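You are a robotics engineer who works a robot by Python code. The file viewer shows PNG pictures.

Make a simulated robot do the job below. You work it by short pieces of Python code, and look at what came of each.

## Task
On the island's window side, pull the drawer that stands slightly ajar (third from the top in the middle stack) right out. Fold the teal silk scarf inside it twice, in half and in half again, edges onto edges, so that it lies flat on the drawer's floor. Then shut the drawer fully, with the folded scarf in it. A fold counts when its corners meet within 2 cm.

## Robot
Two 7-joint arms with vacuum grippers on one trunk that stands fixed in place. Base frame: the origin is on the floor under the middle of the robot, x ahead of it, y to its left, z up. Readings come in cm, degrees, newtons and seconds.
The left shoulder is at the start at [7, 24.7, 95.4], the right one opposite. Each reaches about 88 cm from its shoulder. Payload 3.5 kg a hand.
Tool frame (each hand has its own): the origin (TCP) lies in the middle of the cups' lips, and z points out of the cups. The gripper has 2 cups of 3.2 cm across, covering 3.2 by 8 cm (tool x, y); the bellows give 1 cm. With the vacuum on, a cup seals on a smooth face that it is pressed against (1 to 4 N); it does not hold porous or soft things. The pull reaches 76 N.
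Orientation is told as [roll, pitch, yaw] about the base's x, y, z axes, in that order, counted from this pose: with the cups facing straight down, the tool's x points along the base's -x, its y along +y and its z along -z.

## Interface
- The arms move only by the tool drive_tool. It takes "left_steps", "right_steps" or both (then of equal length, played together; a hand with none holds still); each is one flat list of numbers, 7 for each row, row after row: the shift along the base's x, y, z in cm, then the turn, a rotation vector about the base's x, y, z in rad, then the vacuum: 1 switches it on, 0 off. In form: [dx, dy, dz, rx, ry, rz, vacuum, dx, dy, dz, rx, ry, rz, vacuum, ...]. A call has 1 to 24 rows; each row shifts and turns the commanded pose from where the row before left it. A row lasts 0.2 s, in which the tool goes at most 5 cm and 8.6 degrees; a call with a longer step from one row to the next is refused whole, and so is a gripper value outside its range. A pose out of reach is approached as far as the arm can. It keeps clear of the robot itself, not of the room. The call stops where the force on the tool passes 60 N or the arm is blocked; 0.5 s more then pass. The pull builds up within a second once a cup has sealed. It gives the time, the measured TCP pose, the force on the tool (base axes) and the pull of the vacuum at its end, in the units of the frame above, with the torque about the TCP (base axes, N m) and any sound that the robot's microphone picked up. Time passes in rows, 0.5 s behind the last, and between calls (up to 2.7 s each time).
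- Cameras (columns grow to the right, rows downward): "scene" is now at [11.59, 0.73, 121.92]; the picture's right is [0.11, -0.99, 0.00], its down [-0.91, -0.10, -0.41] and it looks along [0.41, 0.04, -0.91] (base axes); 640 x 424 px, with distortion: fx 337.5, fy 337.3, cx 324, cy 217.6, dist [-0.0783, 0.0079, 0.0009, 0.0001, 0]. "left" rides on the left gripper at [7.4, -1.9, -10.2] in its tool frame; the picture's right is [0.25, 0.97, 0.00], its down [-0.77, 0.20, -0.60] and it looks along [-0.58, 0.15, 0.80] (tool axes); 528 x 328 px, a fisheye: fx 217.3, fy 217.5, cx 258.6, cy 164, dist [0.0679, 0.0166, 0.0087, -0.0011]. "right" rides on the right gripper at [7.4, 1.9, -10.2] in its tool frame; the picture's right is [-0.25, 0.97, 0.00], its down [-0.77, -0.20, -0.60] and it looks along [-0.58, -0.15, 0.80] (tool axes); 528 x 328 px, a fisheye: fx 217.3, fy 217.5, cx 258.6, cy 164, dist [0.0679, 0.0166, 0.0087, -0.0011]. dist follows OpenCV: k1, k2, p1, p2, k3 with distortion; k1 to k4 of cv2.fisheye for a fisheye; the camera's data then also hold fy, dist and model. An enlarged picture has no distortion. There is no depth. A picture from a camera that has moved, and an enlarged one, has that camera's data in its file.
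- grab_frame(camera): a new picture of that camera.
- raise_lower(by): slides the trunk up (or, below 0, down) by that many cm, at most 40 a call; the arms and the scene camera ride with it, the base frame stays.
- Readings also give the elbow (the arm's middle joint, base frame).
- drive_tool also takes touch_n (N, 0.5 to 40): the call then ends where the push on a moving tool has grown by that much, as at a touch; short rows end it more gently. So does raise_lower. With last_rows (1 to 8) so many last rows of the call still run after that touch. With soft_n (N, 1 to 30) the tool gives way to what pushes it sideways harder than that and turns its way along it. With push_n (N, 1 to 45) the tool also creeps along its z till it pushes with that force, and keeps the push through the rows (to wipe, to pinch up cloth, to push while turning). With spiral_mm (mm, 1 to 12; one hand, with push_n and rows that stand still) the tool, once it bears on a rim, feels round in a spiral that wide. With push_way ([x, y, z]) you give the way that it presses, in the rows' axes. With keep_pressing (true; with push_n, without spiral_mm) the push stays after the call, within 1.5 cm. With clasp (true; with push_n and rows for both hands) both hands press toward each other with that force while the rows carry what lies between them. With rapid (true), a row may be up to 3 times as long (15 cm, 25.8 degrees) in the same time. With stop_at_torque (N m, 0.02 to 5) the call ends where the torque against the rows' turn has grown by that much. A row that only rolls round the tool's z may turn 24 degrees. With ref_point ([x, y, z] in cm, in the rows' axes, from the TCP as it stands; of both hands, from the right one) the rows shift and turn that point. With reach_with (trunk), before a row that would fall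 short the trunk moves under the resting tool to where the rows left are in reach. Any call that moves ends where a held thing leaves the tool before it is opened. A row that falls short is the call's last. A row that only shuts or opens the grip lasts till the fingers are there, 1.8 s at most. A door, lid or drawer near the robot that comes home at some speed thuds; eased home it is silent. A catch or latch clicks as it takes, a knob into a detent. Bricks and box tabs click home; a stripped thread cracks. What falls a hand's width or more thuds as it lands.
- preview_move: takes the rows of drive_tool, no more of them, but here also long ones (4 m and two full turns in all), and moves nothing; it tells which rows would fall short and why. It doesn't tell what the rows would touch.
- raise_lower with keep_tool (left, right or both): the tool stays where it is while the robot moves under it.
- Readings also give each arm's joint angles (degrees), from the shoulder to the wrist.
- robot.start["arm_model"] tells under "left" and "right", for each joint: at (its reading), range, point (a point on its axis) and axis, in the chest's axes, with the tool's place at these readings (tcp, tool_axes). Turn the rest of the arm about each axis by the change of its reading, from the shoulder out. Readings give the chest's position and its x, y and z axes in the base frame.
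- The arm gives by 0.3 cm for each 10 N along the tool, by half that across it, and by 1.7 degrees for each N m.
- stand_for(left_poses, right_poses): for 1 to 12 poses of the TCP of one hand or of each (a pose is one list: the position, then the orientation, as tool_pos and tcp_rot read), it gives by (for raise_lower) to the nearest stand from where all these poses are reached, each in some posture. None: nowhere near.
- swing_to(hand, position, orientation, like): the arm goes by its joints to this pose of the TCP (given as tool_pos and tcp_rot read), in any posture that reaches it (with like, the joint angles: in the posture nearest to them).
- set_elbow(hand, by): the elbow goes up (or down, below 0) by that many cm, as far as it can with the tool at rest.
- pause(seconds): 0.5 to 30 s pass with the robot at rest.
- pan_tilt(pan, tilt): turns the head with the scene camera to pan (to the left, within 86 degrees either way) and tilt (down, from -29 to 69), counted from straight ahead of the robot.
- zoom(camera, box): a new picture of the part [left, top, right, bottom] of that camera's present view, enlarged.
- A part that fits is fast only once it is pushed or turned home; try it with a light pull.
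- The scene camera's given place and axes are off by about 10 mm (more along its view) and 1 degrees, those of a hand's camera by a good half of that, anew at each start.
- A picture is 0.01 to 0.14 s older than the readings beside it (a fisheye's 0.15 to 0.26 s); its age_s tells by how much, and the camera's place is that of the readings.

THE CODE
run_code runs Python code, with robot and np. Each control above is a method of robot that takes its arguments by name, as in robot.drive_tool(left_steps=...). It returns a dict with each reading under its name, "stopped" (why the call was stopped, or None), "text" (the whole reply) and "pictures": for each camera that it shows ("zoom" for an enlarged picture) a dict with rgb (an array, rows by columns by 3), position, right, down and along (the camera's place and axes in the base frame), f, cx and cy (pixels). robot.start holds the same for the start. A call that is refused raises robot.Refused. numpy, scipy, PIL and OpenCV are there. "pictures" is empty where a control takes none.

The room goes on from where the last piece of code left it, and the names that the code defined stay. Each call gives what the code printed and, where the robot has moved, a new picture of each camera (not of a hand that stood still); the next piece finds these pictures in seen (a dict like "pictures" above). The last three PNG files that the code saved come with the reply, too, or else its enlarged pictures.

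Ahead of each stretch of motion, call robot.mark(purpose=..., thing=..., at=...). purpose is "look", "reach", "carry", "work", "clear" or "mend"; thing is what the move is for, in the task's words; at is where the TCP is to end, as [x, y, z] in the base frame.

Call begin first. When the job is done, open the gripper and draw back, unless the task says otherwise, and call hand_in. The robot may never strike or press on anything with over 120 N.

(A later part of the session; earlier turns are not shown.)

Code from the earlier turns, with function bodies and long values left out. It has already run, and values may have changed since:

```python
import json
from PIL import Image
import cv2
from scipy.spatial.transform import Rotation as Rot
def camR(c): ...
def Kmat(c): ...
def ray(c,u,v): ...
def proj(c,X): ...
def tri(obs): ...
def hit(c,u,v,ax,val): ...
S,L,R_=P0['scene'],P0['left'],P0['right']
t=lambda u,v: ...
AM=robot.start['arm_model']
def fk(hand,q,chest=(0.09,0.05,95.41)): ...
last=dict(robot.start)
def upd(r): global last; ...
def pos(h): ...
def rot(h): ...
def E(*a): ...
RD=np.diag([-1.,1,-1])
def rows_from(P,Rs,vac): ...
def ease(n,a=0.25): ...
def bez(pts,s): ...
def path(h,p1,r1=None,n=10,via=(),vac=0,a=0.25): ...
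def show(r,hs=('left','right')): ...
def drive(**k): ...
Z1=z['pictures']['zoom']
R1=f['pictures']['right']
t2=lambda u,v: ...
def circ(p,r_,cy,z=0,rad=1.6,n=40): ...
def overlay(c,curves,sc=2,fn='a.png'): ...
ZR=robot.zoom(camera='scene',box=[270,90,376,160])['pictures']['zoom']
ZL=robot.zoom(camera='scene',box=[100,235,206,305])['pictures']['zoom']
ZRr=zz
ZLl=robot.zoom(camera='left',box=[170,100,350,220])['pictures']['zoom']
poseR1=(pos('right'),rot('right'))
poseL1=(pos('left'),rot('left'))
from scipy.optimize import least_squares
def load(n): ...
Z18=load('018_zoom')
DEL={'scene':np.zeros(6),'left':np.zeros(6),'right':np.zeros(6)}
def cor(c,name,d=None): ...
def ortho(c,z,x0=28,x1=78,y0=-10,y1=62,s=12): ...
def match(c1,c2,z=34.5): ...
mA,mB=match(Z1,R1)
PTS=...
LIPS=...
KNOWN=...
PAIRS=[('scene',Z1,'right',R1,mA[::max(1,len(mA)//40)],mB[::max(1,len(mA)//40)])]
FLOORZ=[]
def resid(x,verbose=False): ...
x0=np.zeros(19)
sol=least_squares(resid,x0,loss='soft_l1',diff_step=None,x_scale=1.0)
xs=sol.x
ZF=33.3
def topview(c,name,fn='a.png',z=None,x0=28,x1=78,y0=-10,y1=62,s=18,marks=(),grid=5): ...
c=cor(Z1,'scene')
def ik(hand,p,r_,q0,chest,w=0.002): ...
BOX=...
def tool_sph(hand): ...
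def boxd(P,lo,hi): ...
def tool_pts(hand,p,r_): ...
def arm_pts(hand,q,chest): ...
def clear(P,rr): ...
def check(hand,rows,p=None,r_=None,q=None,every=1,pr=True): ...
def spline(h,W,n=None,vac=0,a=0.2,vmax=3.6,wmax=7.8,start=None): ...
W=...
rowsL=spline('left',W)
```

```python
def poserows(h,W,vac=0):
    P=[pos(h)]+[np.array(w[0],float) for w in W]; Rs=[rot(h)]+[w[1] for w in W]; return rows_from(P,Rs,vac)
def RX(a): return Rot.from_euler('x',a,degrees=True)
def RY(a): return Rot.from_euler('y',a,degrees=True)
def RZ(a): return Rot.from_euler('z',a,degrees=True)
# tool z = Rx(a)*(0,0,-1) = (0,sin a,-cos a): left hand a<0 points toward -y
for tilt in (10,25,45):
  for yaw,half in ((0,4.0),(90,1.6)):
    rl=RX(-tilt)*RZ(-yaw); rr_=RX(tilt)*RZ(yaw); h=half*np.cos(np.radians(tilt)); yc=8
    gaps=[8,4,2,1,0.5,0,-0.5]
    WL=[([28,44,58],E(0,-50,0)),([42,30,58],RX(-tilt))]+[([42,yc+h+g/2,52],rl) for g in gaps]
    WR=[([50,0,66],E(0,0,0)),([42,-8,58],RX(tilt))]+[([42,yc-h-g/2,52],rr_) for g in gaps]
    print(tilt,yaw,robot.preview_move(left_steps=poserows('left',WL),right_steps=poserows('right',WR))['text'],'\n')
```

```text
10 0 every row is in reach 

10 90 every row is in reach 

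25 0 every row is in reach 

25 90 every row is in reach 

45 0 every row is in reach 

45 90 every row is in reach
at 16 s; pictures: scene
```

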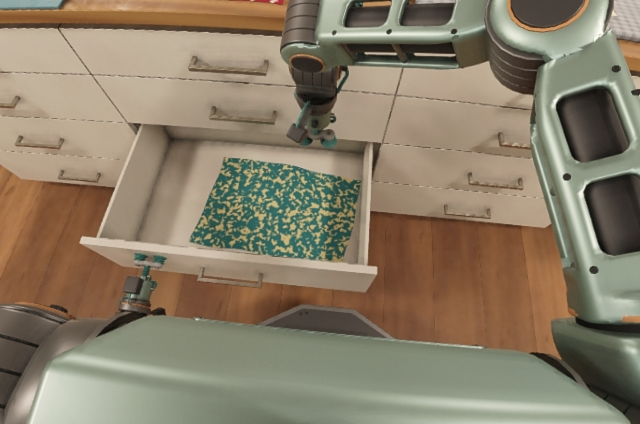

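```python
W=[([28.4,44,48.2],E(0,-82,-3)),([30,43.3,55.5],E(0,-55,-18)),([41,41,57],E(0,-22,-52)),([50.5,38.6,49],E(0,-6,-82)),([53.3,37.3,38.5],E(0,0,-97))]
rowsL=spline('left',W,n=23,a=0.15)
A=np.reshape(rowsL,(-1,7)); print(np.linalg.norm(A[:,:3],axis=1).max(),np.degrees(np.linalg.norm(A[:,3:6],axis=1)).max())
rowsL=[0,0,0,0,0,0,0]+rowsL
check('left',rowsL,every=2)
print(robot.preview_move(left_steps=rowsL)['text'])
```

```text
3.3031927593857966 7.93949897084106
1 [31.16 44.1  46.21] err0.0 tool (-0.3, 'front', 1) arm (14.5, 'front', 17) [ -16.   51.  113.   79.  -82.  -11. -117.]
3 [29.32 44.05 47.22] err0.0 tool (1.5, 'front', 0) arm (16.3, 'front', 17) [ -18.   56.  111.   86.  -81.  -10. -119.]
5 [28.56 43.86 50.47] err0.0 tool (2.0, 'front', 0) arm (16.7, 'front', 17) [ -19.   71.  107.  103.  -73.   -3. -124.]
7 [29.4  43.52 54.44] err0.0 tool (2.5, 'front', 0) arm (17.1, 'front', 17) [ -18.   87.  108.  118.  -58.    3. -124.]
9 [30.84 43.06 55.89] err0.0 tool (3.5, 'front', 0) arm (17.0, 'front', 17) [ -14.   97.  114.  124.  -38.    6. -119.]
11 [34.   42.41 56.54] err0.0 tool (4.3, 'front', 1) arm (16.5, 'front', 17) [ -10.  101.  129.  124.   -8.    7. -113.]
13 [38.09 41.61 56.92] err0.0 tool (5.1, 'front', 1) arm (17.6, 'front', 17) [  -1.   90.  146.  119.   33.    5. -114.]
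15 [42.13 40.74 56.81] err0.0 tool (7.2, 'front', 1) arm (18.9, 'front', 17) [  21.   74.  145.  109.   65.    8. -124.]
17 [46.73 39.67 53.8 ] err0.0 tool (9.5, 'front', 1) arm (14.2, 'top', 11) [  36.   60.  137.   94.   80.   15. -139.]
19 [50.44 38.62 49.12] err0.0 tool (10.0, 'h2', 13) arm (11.1, 'cab', 11) [  44.   49.  128.   77.   81.   22. -156.]
21 [52.5  37.79 43.33] err0.0 tool (7.5, 'h2', 10) arm (7.6, 'h2', 17) [  47.   42.  120.   63.   73.   24. -172.]
23 [53.24 37.35 39.06] err0.0 tool (6.4, 'h2', 10) arm (6.5, 'h2', 17) [  56.   38.   94.   56.   60.   12. -172.]
24 [53.3 37.3 38.5] err0.0 tool (6.4, 'h2', 10) arm (6.4, 'h2', 16) [  56.   37.   91.   55.   59.   11. -172.]
every row is in reach
at 16 s; pictures: scene
```

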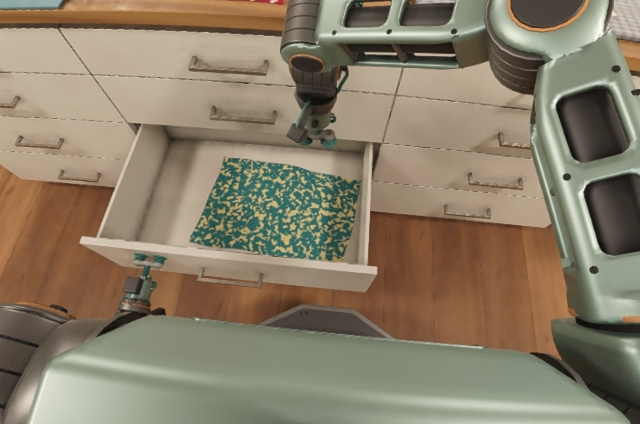

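```python
robot.mark(purpose='clear',thing='the drawer front',at=[28.4,44,48.2])
r=drive(left_steps=[0,0,0,0,0,0,0])
assert r['left_pull']<3
robot.mark(purpose='reach',thing='the teal silk scarf (left edge)',at=[53.3,37.3,33.4])
r=drive(left_steps=spline('left',W,n=23,a=0.15))
```

```text
t 17.0 stopped None chest [0.1, -0.02, 95.51] []
  left [31.12, 44.15, 46.16] [52.8, -89.8, -52.6] F [1.3, -0.6, 0.7] T [0.01, 0.0, -0.02] pull 0.0 q [-15.6, 50.7, 112.7, 78.2, -81.6, -11.6, -116.6] el [1.28, 50.35, 71.18]
t 22.1 stopped None chest [0.08, -0.03, 95.57] []
  left [53.23, 37.09, 38.43] [-0.1, 0.3, -96.8] F [0.2, 0.4, 0.6] T [0.05, -0.02, 0.02] pull 0.1 q [61.1, 36.5, 79.8, 57.2, 54.6, 5.4, -165.6] el [33.46, 43.25, 80.43]
at 22 s; pictures: scene, left
```

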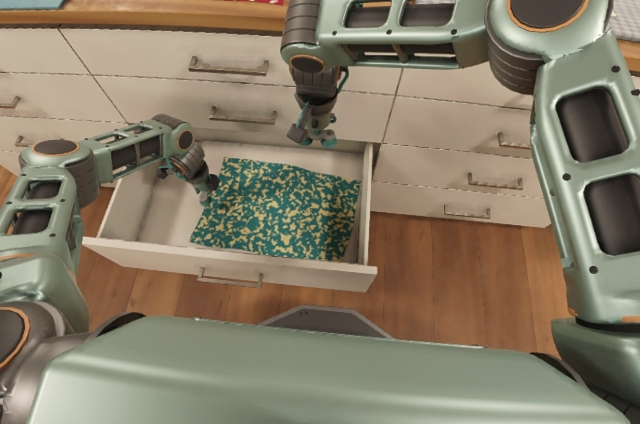

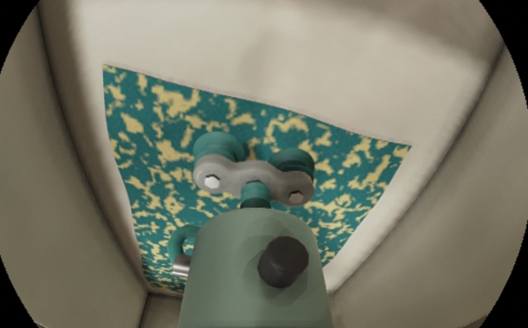

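```python
L2=robot.grab_frame(camera='left')['pictures']['left']
ZL2=robot.zoom(camera='left',box=[90,30,430,300])['pictures']['zoom']
a,b=match(cor(Z1,'scene'),cor(ZL2,'left'),ZF); print(len(a))
Xs=np.array([np.r_[tri([(cor(Z1,'scene'),*p),(cor(ZL2,'left'),*q)])] for p,q in zip(a,b)])
print(Xs[np.argsort(Xs[:,1])][::max(1,len(a)//40)])
topview(L2,'left','a.png')
Image.fromarray(ZL2['rgb']).resize((1056,1056),Image.LANCZOS).save('b.png')
```

```text
496
[[40.99 -0.07 33.26  0.06  0.06]
 [67.7  16.38 33.49  0.05  0.05]
 [66.09 19.09 33.49  0.05  0.05]
 [65.23 20.81 33.5   0.05  0.05]
 [42.94 21.87 33.31  0.15  0.15]
 [43.63 23.09 33.31  0.15  0.15]
 [44.9  23.72 33.31  0.15  0.15]
 [64.9  24.56 33.52  0.07  0.07]
 [63.01 24.98 33.49  0.07  0.07]
 [68.14 25.68 33.59  0.04  0.04]
 [50.11 26.   33.38  0.14  0.14]
 [47.69 26.44 33.35  0.14  0.14]
 [62.04 26.97 33.5   0.07  0.07]
 [49.12 27.43 33.38  0.15  0.15]
 [43.81 27.81 33.34  0.18  0.18]
 [65.81 28.47 33.6   0.06  0.06]
 [42.   28.95 33.37  0.19  0.19]
 [65.06 29.65 33.59  0.06  0.06]
 [68.64 30.12 33.67  0.03  0.03]
 [68.28 30.65 33.67  0.03  0.03]
 [67.21 31.16 33.68  0.04  0.04]
 [41.   31.58 33.37  0.21  0.21]
 [61.92 32.   33.61  0.07  0.07]
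 [62.97 32.26 33.64  0.07  0.07]
 [43.17 32.75 33.37  0.2   0.2 ]
 [67.98 33.53 33.75  0.03  0.03]
 [65.83 33.86 33.73  0.05  0.05]
 [43.38 34.68 33.37  0.23  0.23]
 [44.72 34.99 33.37  0.21  0.21]
 [64.32 35.6  33.78  0.06  0.06]
 [48.3  35.99 33.47  0.19  0.19]
 [48.9  36.4  33.51  0.2   0.2 ]
 [54.43 36.74 33.66  0.16  0.16]
 [46.66 36.8  33.46  0.21  0.21]
 [64.29 37.09 33.77  0.06  0.06]
 [54.14 37.21 33.65  0.17  0.17]
 [54.62 37.54 33.68  0.16  0.16]
 [45.55 37.89 33.44  0.23  0.23]
 [43.24 38.28 33.4   0.24  0.24]
 [41.61 38.59 33.36  0.25  0.25]
 [40.4  39.12 33.35  0.25  0.25]
 [41.87 40.37 33.35  0.25  0.25]]
at 22 s; pictures: a.png, b.png
```

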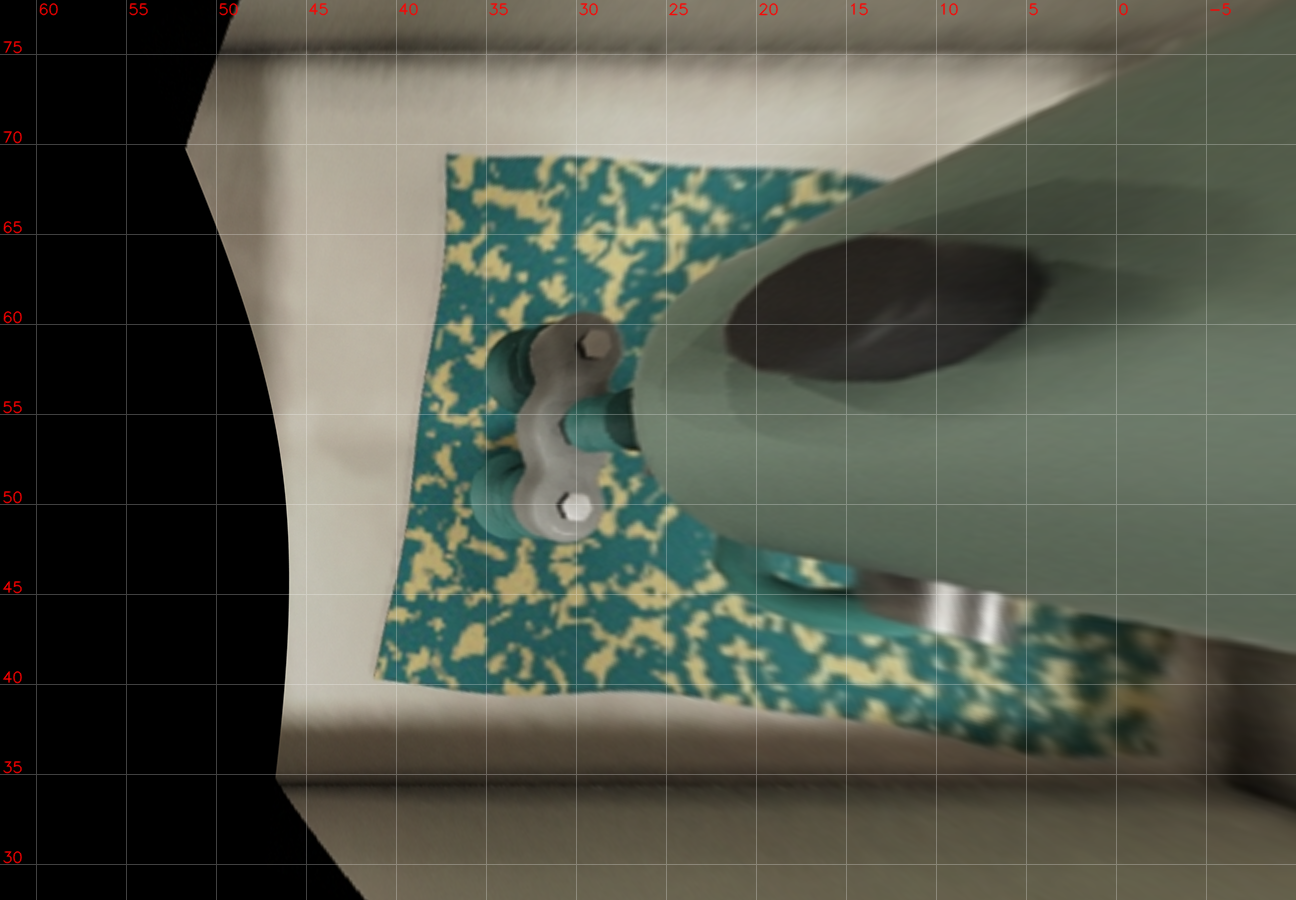

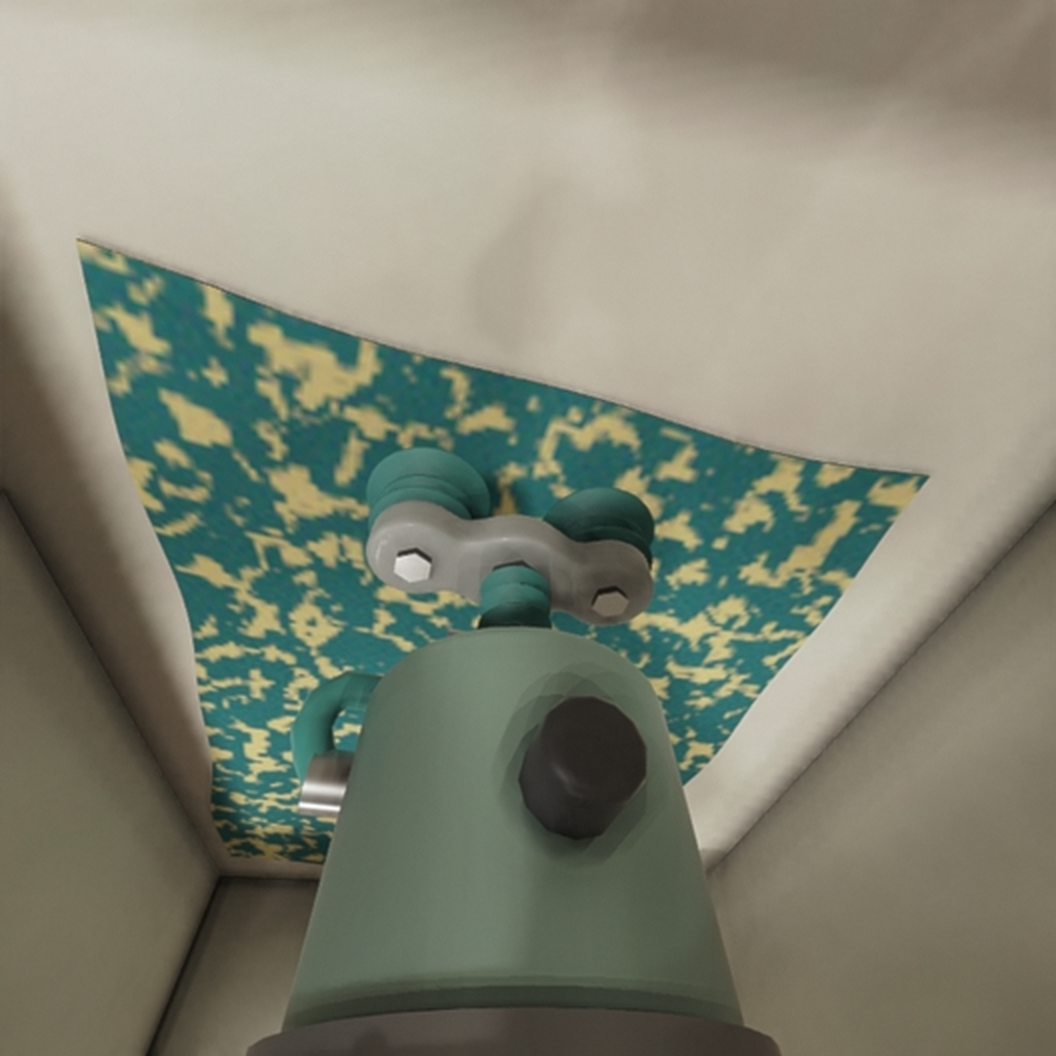

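```python
PAIRS.append(('scene',Z1,'left',ZL2,a[::len(a)//40],b[::len(a)//40]))
r=drive(left_steps=[0,0,-1.8,0,0,0,1]*2+[0,0,-0.3,0,0,0,1]*9,touch_n=3)
print(r['text'])
```

```text
t 25.2 stopped stopped in row 8 (left hand): the force on the tool changed by as much as was asked; the commanded pose now lies on the row's line, as far along as the tool got chest [0.12, -0.04, 95.47] []
  left [53.22, 37.11, 33.42] [0.0, 0.0, -97.0] F [0.8, -0.5, -33.8] T [-0.12, -0.31, -0.01] pull 75.5 q [61.7, 28.5, 61.4, 46.3, 42.1, -7.3, -159.1] el [35.03, 39.22, 78.57]
time_s: 25.2
left_tool_pos: [53.22, 37.11, 33.42]
left_tcp_rot: [0.0, 0.0, -97.0]
left_force: [0.8, -0.5, -33.8]
left_ft_torque: [-0.12, -0.31, -0.01]
left_pull: 75.5
left_joint angles: [61.7, 28.5, 61.4, 46.3, 42.1, -7.3, -159.1]
left_elbow: [35.03, 39.22, 78.57]
right_tool_pos: [52.4, 5.64, 68.73]
right_tcp_rot: [0.0, 0.0, 0.0]
right_force: [-1.1, 0.2, 0.0]
right_ft_torque: [0.01, -0.05, 0.0]
right_pull: 0.1
right_joint angles: [106.7, -8.5, 62.2, 77.0, 63.8, -22.7, -3.3]
right_elbow: [40.7, -16.61, 104.12]
left joints allow a turn about the tool's z of: [180.0, -360.0]
trunk travel left (down, up): [-45.1, 38.9]
chest position: [0.12, -0.04, 95.47]
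chest axes: [[1.0, 0.0, -0.0003], [0.0, 1.0, -0.0001], [0.0003, 0.0001, 1.0]]
head pan, tilt: [6.2, 65.6]
stopped in row 8 (left hand): the force on the tool changed by as much as was asked; the commanded pose now lies on the row's line, as far along as the tool got
at 26 s; pictures: scene, left
```

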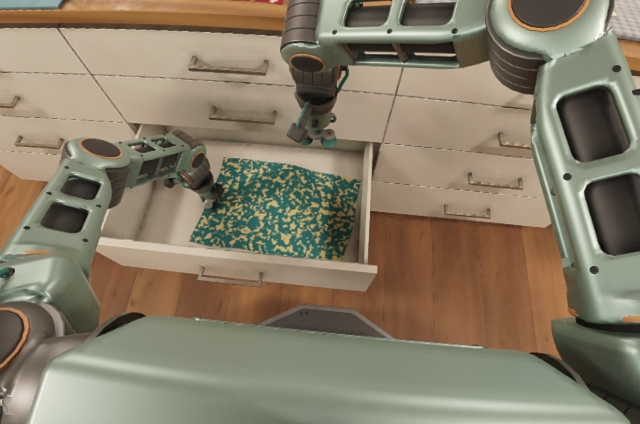

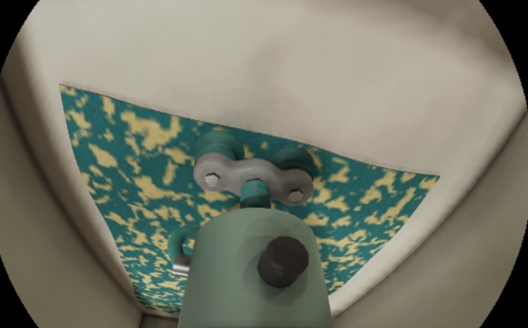

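```python
FLOORZ.append(33.4)
z1=robot.zoom(camera='left',box=[170,100,350,220])['pictures']['zoom']
z2=robot.zoom(camera='scene',box=[160,160,266,230])['pictures']['zoom']
```

```text
at 29 s; pictures: 059_zoom.png, 060_zoom.png
```

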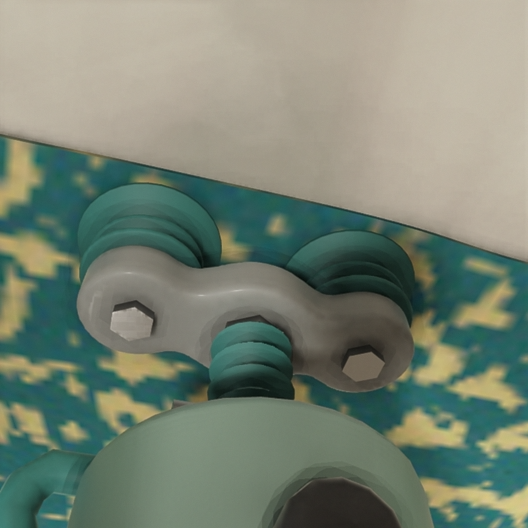

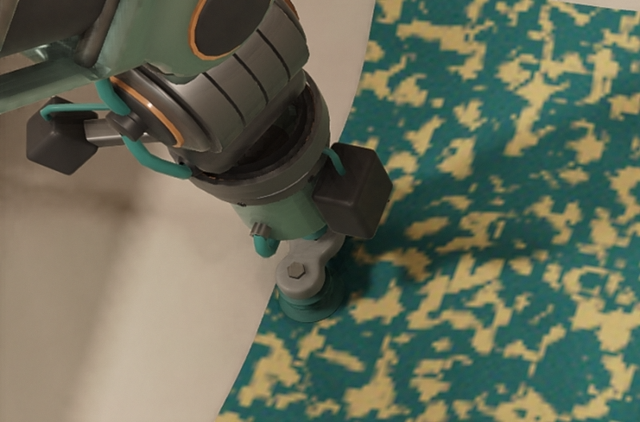

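```python
robot.mark(purpose='work',thing='the teal silk scarf: let go of the drawer floor beneath it',at=[53.2,37.1,33.5])
r=drive(left_steps=[0,0,-0.5,0,0,0,0, 0,0,0,0,0,0,0, 0,0,0,0,0,0,0])
```

```text
t 30.1 stopped None chest [0.1, -0.03, 95.49] []
  left [53.37, 37.29, 33.17] [-0.1, 0.0, -97.0] F [0.7, -1.2, 2.2] T [0.0, -0.02, 0.0] pull 0.0 q [61.2, 27.7, 61.1, 44.5, 41.8, -8.2, -159.4] el [35.05, 38.72, 78.43]
at 30 s; pictures: scene, left
```

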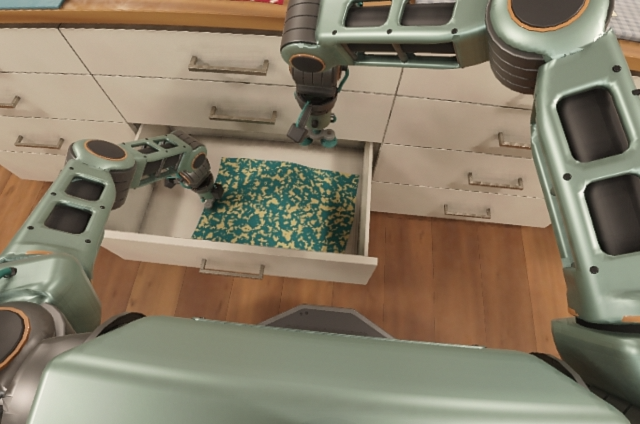

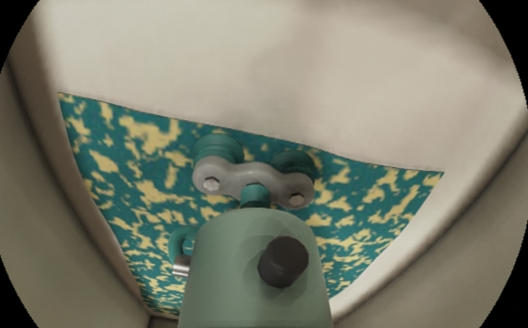

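```python
def look(fn='a.png',box=(150,110,400,290),**k):
    z=robot.zoom(camera='scene',box=list(box))['pictures']['zoom']; topview(z,'scene',fn,**k); return z
Z2=look()
topview(z2,'scene','b.png')
topview(robot.grab_frame(camera='left')['pictures']['left'],'left','c.png')
```

```text
at 30 s; pictures: a.png, b.png, c.png
```

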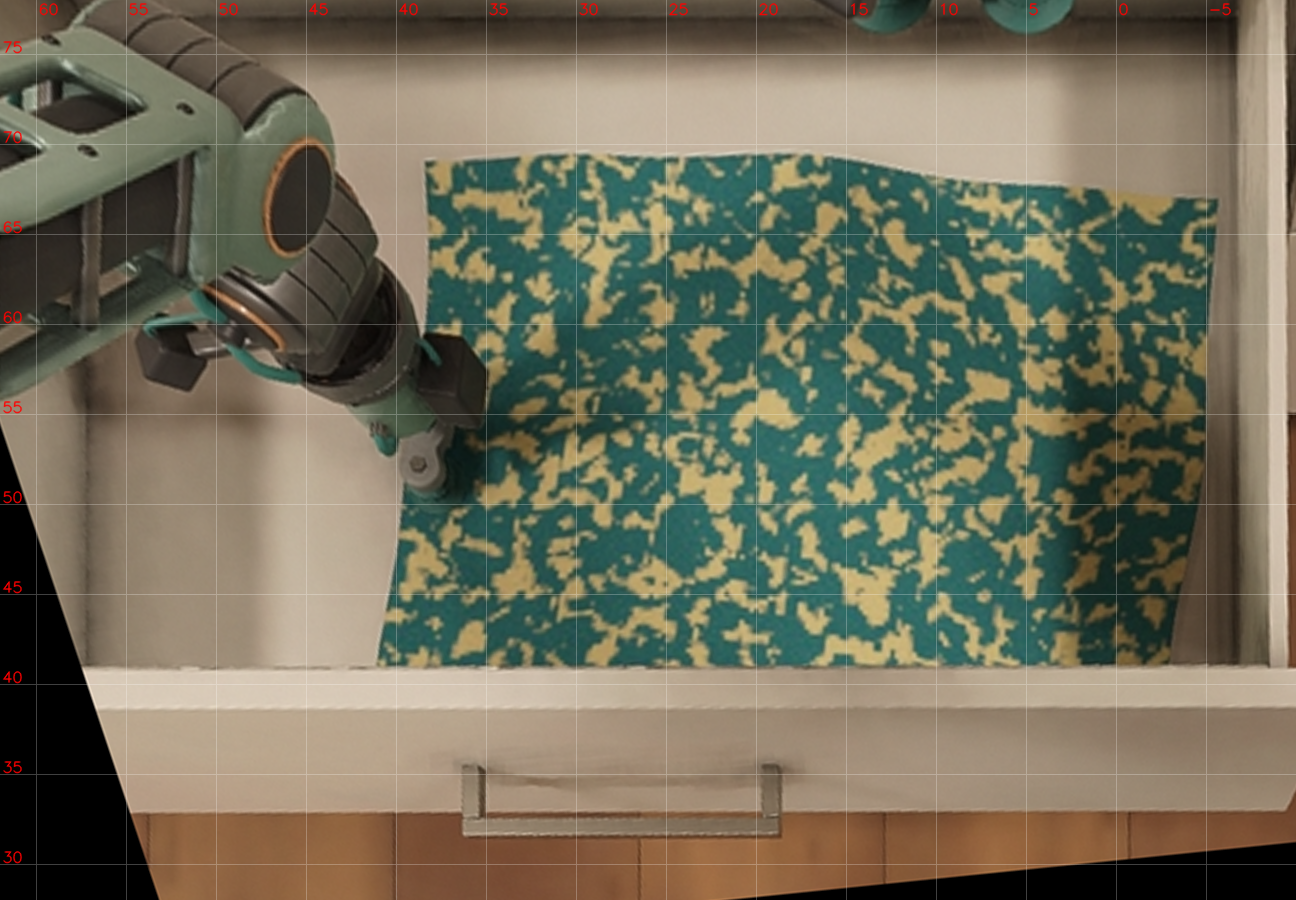

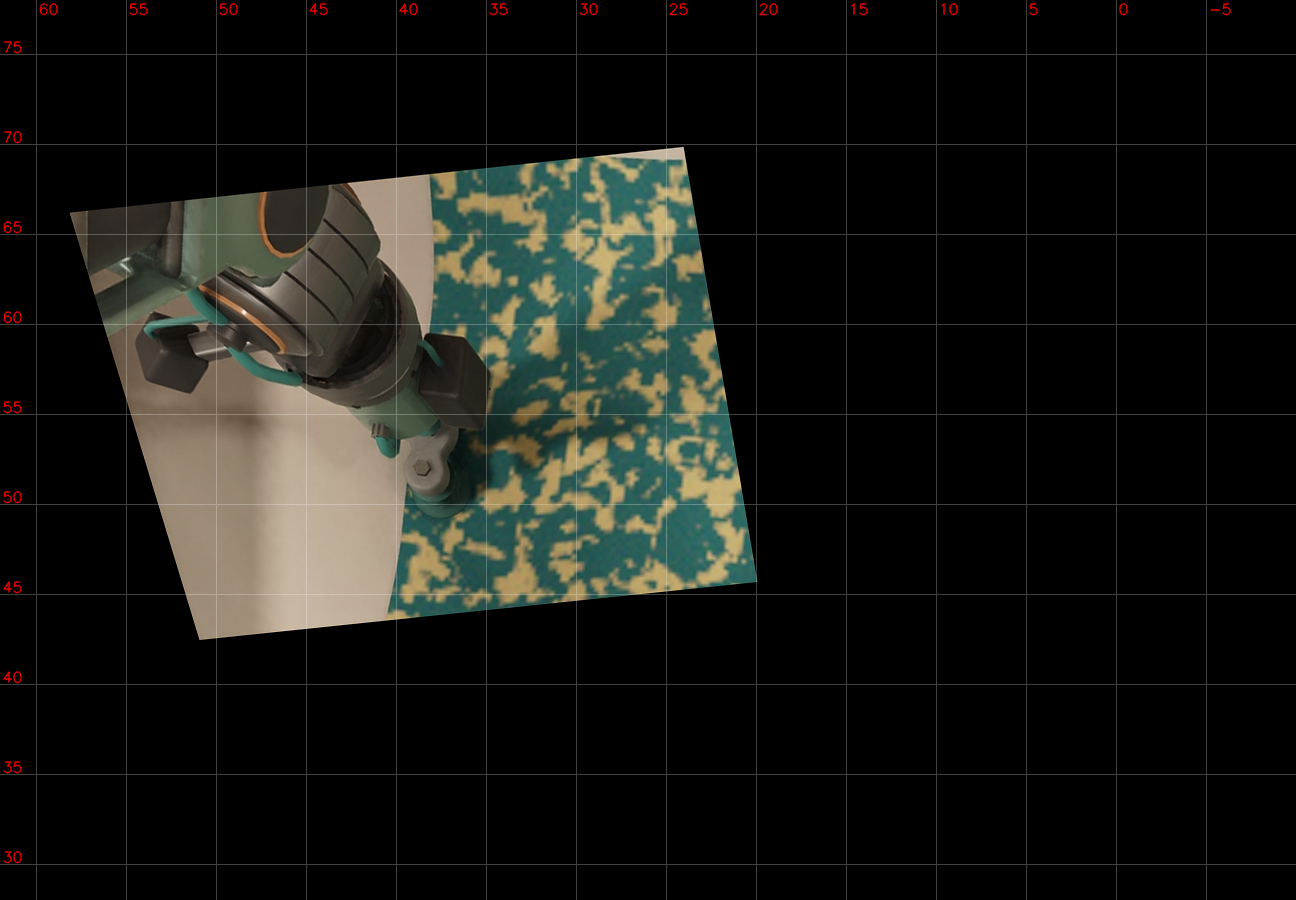

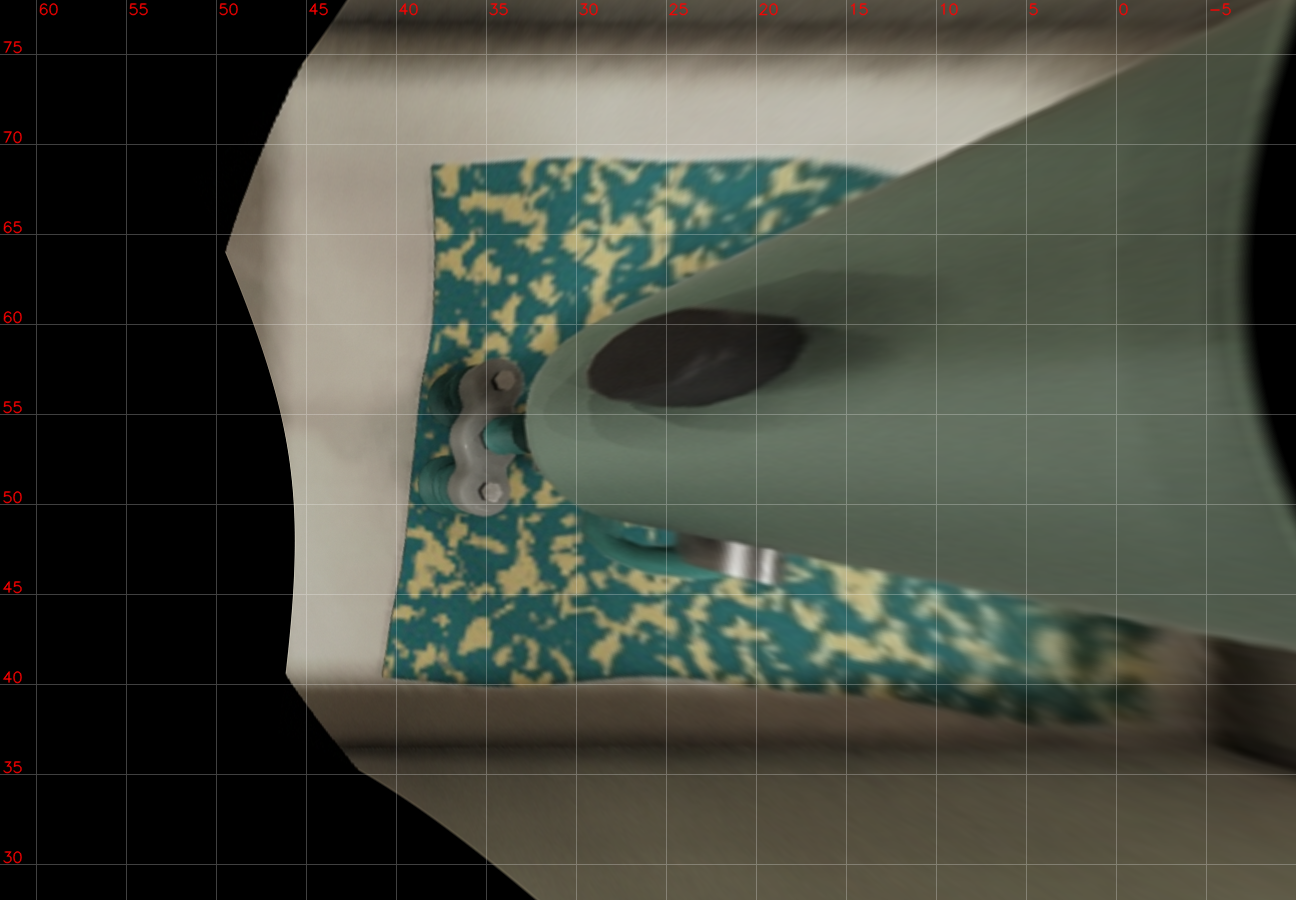

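```python
def eul(r_): return list(r_.as_euler('xyz',degrees=True))
def P6(p,r_): return [float(v) for v in list(p)+eul(r_)]
for th in (30,40,50):
  for y in (20,24,28,32):
    for z in (34.5,56):
        print(th,y,z,robot.stand_for(right_poses=[P6([53,y,z],RX(th)*RZ(90))])['by'],end=' | ')
    print()
for th in (30,40,50):
  for y in (5,10,38):
    for z in (34.5,56):
        print(th,y,z,robot.stand_for(left_poses=[P6([53,y,z],RX(-th)*RZ(-90))])['by'],end=' | ')
    print()
z=load('035_left'); Image.fromarray(z['rgb'][160:300,0:140]).resize((980,980),Image.LANCZOS).save('a.png')
z=load('019_left'); 
z=load('022_left'); Image.fromarray(z['rgb'][230:328,0:98]).resize((980,980),Image.LANCZOS).save('b.png')
z=load('026_left'); Image.fromarray(z['rgb'][160:300,0:140]).resize((980,980),Image.LANCZOS).save('c.png')
```

```text
30 20 34.5 -40.0 | 30 20 56 -20.0 | 
30 24 34.5 -40.0 | 30 24 56 -20.0 | 
30 28 34.5 -40.0 | 30 28 56 -20.0 | 
30 32 34.5 None | 30 32 56 None | 
40 20 34.5 -40.0 | 40 20 56 -20.0 | 
40 24 34.5 -40.0 | 40 24 56 -20.0 | 
40 28 34.5 -40.0 | 40 28 56 -20.0 | 
40 32 34.5 -40.0 | 40 32 56 -20.0 | 
50 20 34.5 -40.0 | 50 20 56 -20.0 | 
50 24 34.5 -40.0 | 50 24 56 -20.0 | 
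50 28 34.5 -40.0 | 50 28 56 -20.0 | 
50 32 34.5 -40.0 | 50 32 56 -20.0 | 
30 5 34.5 -10.0 | 30 5 56 10.0 | 
30 10 34.5 -20.0 | 30 10 56 0.0 | 
30 38 34.5 -30.0 | 30 38 56 -10.0 | 
40 5 34.5 -20.0 | 40 5 56 0.0 | 
40 10 34.5 -20.0 | 40 10 56 0.0 | 
40 38 34.5 -30.0 | 40 38 56 -10.0 | 
50 5 34.5 -20.0 | 50 5 56 0.0 | 
50 10 34.5 -20.0 | 50 10 56 0.0 | 
50 38 34.5 -40.0 | 50 38 56 -20.0 |
at 30 s; pictures: scene, a.png, b.png, c.png
```

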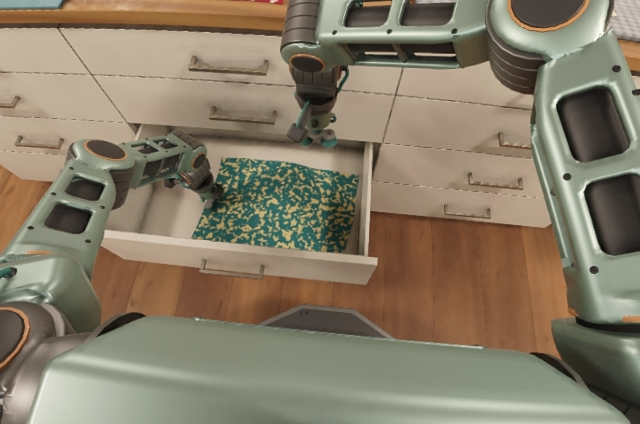

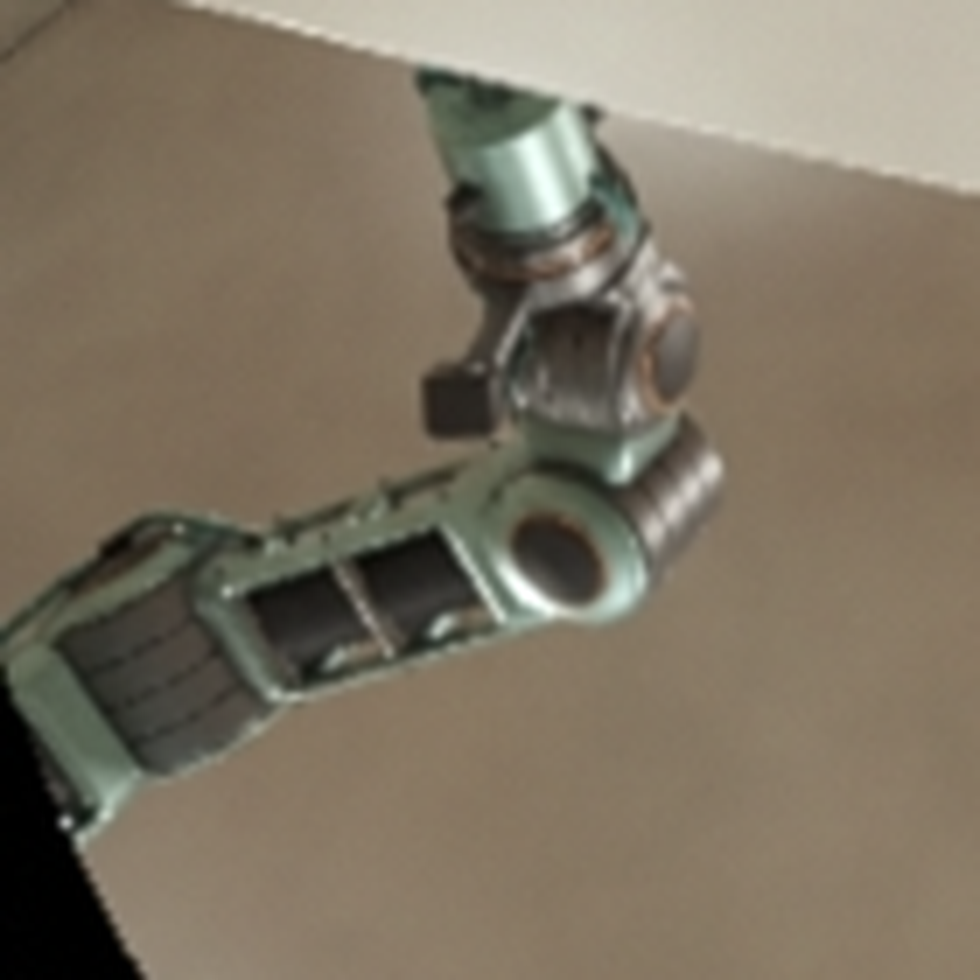

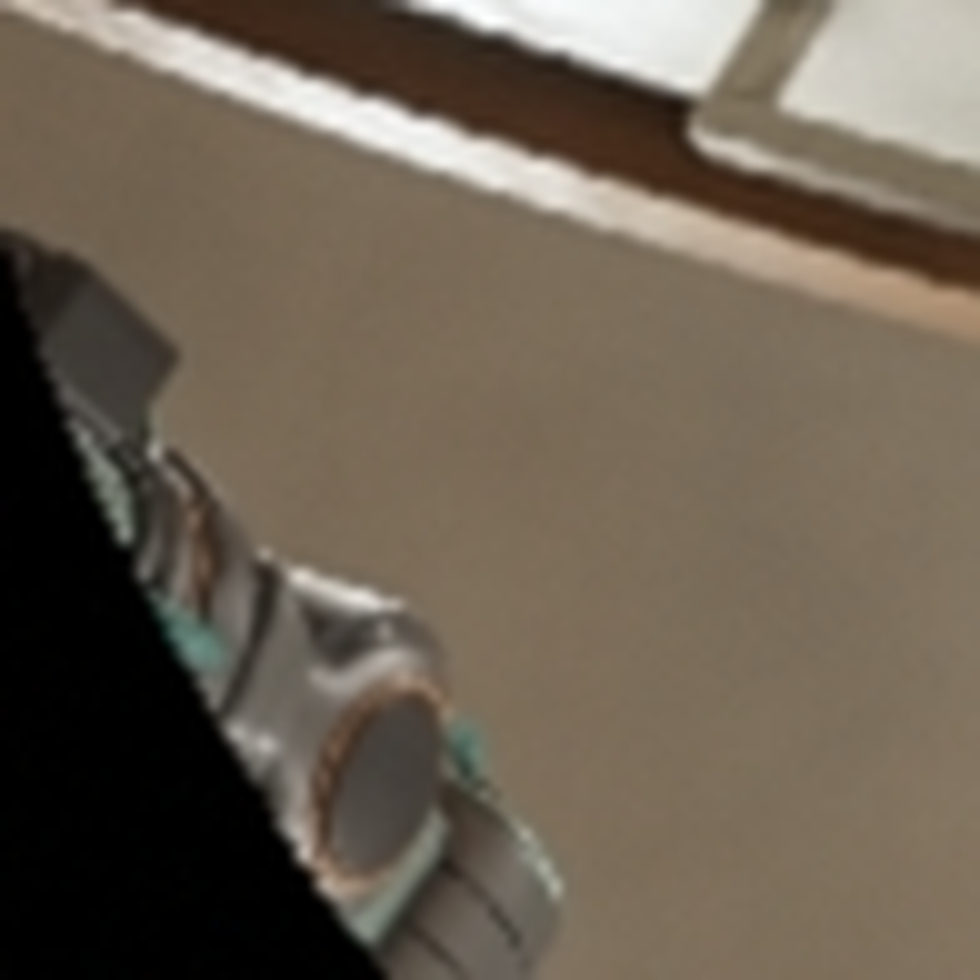

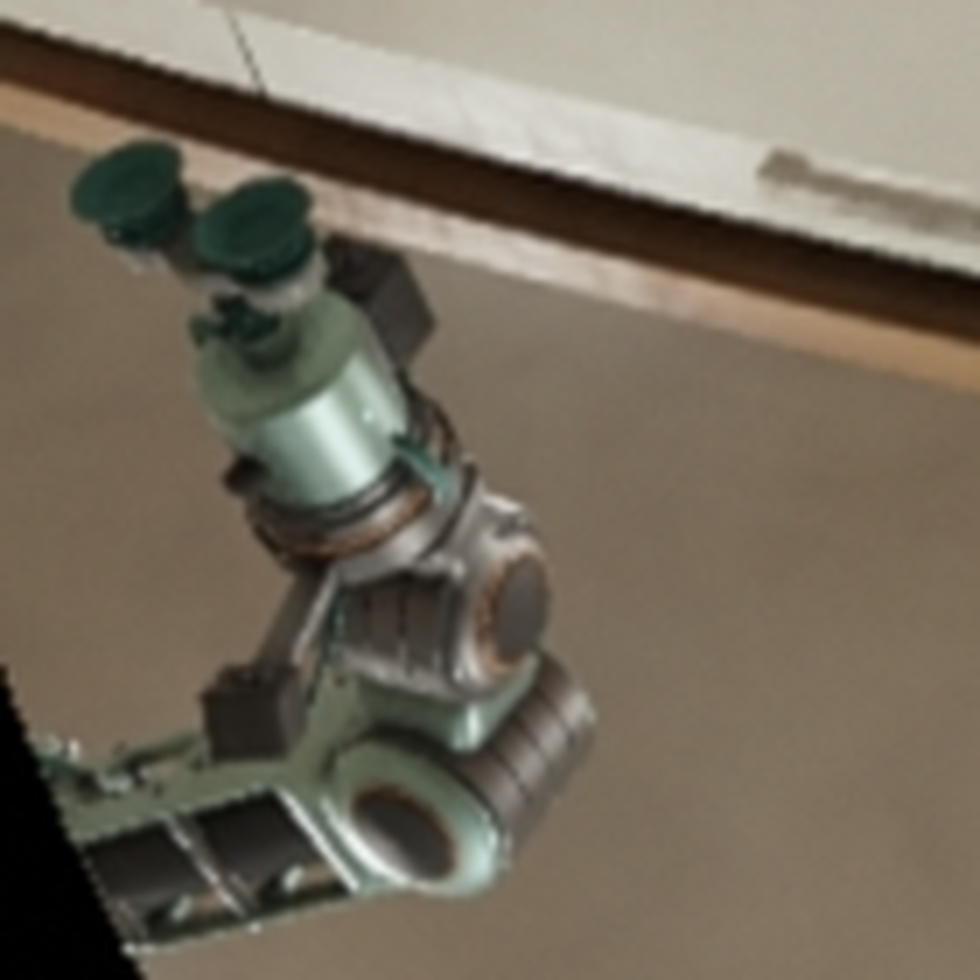

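```python
def T2W(p,r_,Q): return p+np.array(Q,float)@(r_.as_matrix()@RD).T
def cube(lo,hi):
    x0,y0,z0=lo;x1,y1,z1=hi
    return [[x0,y0,z0],[x1,y0,z0],[x1,y1,z0],[x0,y1,z0],[x0,y0,z0],[x0,y0,z1],[x1,y0,z1],[x1,y0,z0],[x1,y0,z1],[x1,y1,z1],[x1,y1,z0],[x1,y1,z1],[x0,y1,z1],[x0,y1,z0],[x0,y1,z1],[x0,y0,z1]]
def model(p,r_,s=-1):
    cs=[circ(p,r_,y) for y in (2.4,-2.4)]+[circ(p,r_,y,-2.0,1.3) for y in (2.4,-2.4)]+[circ(p,r_,y,-2.9,1.3) for y in (2.4,-2.4)]
    cs+=[circ(p,r_,0,-6.5,2.5),circ(p,r_,0,-11.5,3.2),T2W(p,r_,cube((-6.3,-1.5,-10.3),(-3.1,1.5,-7.0)))]
    return cs
poseL2=(np.array([53.22,37.11,33.42]),E(0,0,-97))
overlay(cor(ZL,'scene'),model(*poseL1),2,'a.png')
overlay(cor(z2,'scene'),model(*poseL2),2,'b.png')
overlay(cor(Z18,'scene'),model(np.array([37.2,46.12,61.05]),E(0,0,0)),2,'c.png')
```

```text
at 30 s; pictures: a.png, b.png, c.png
```

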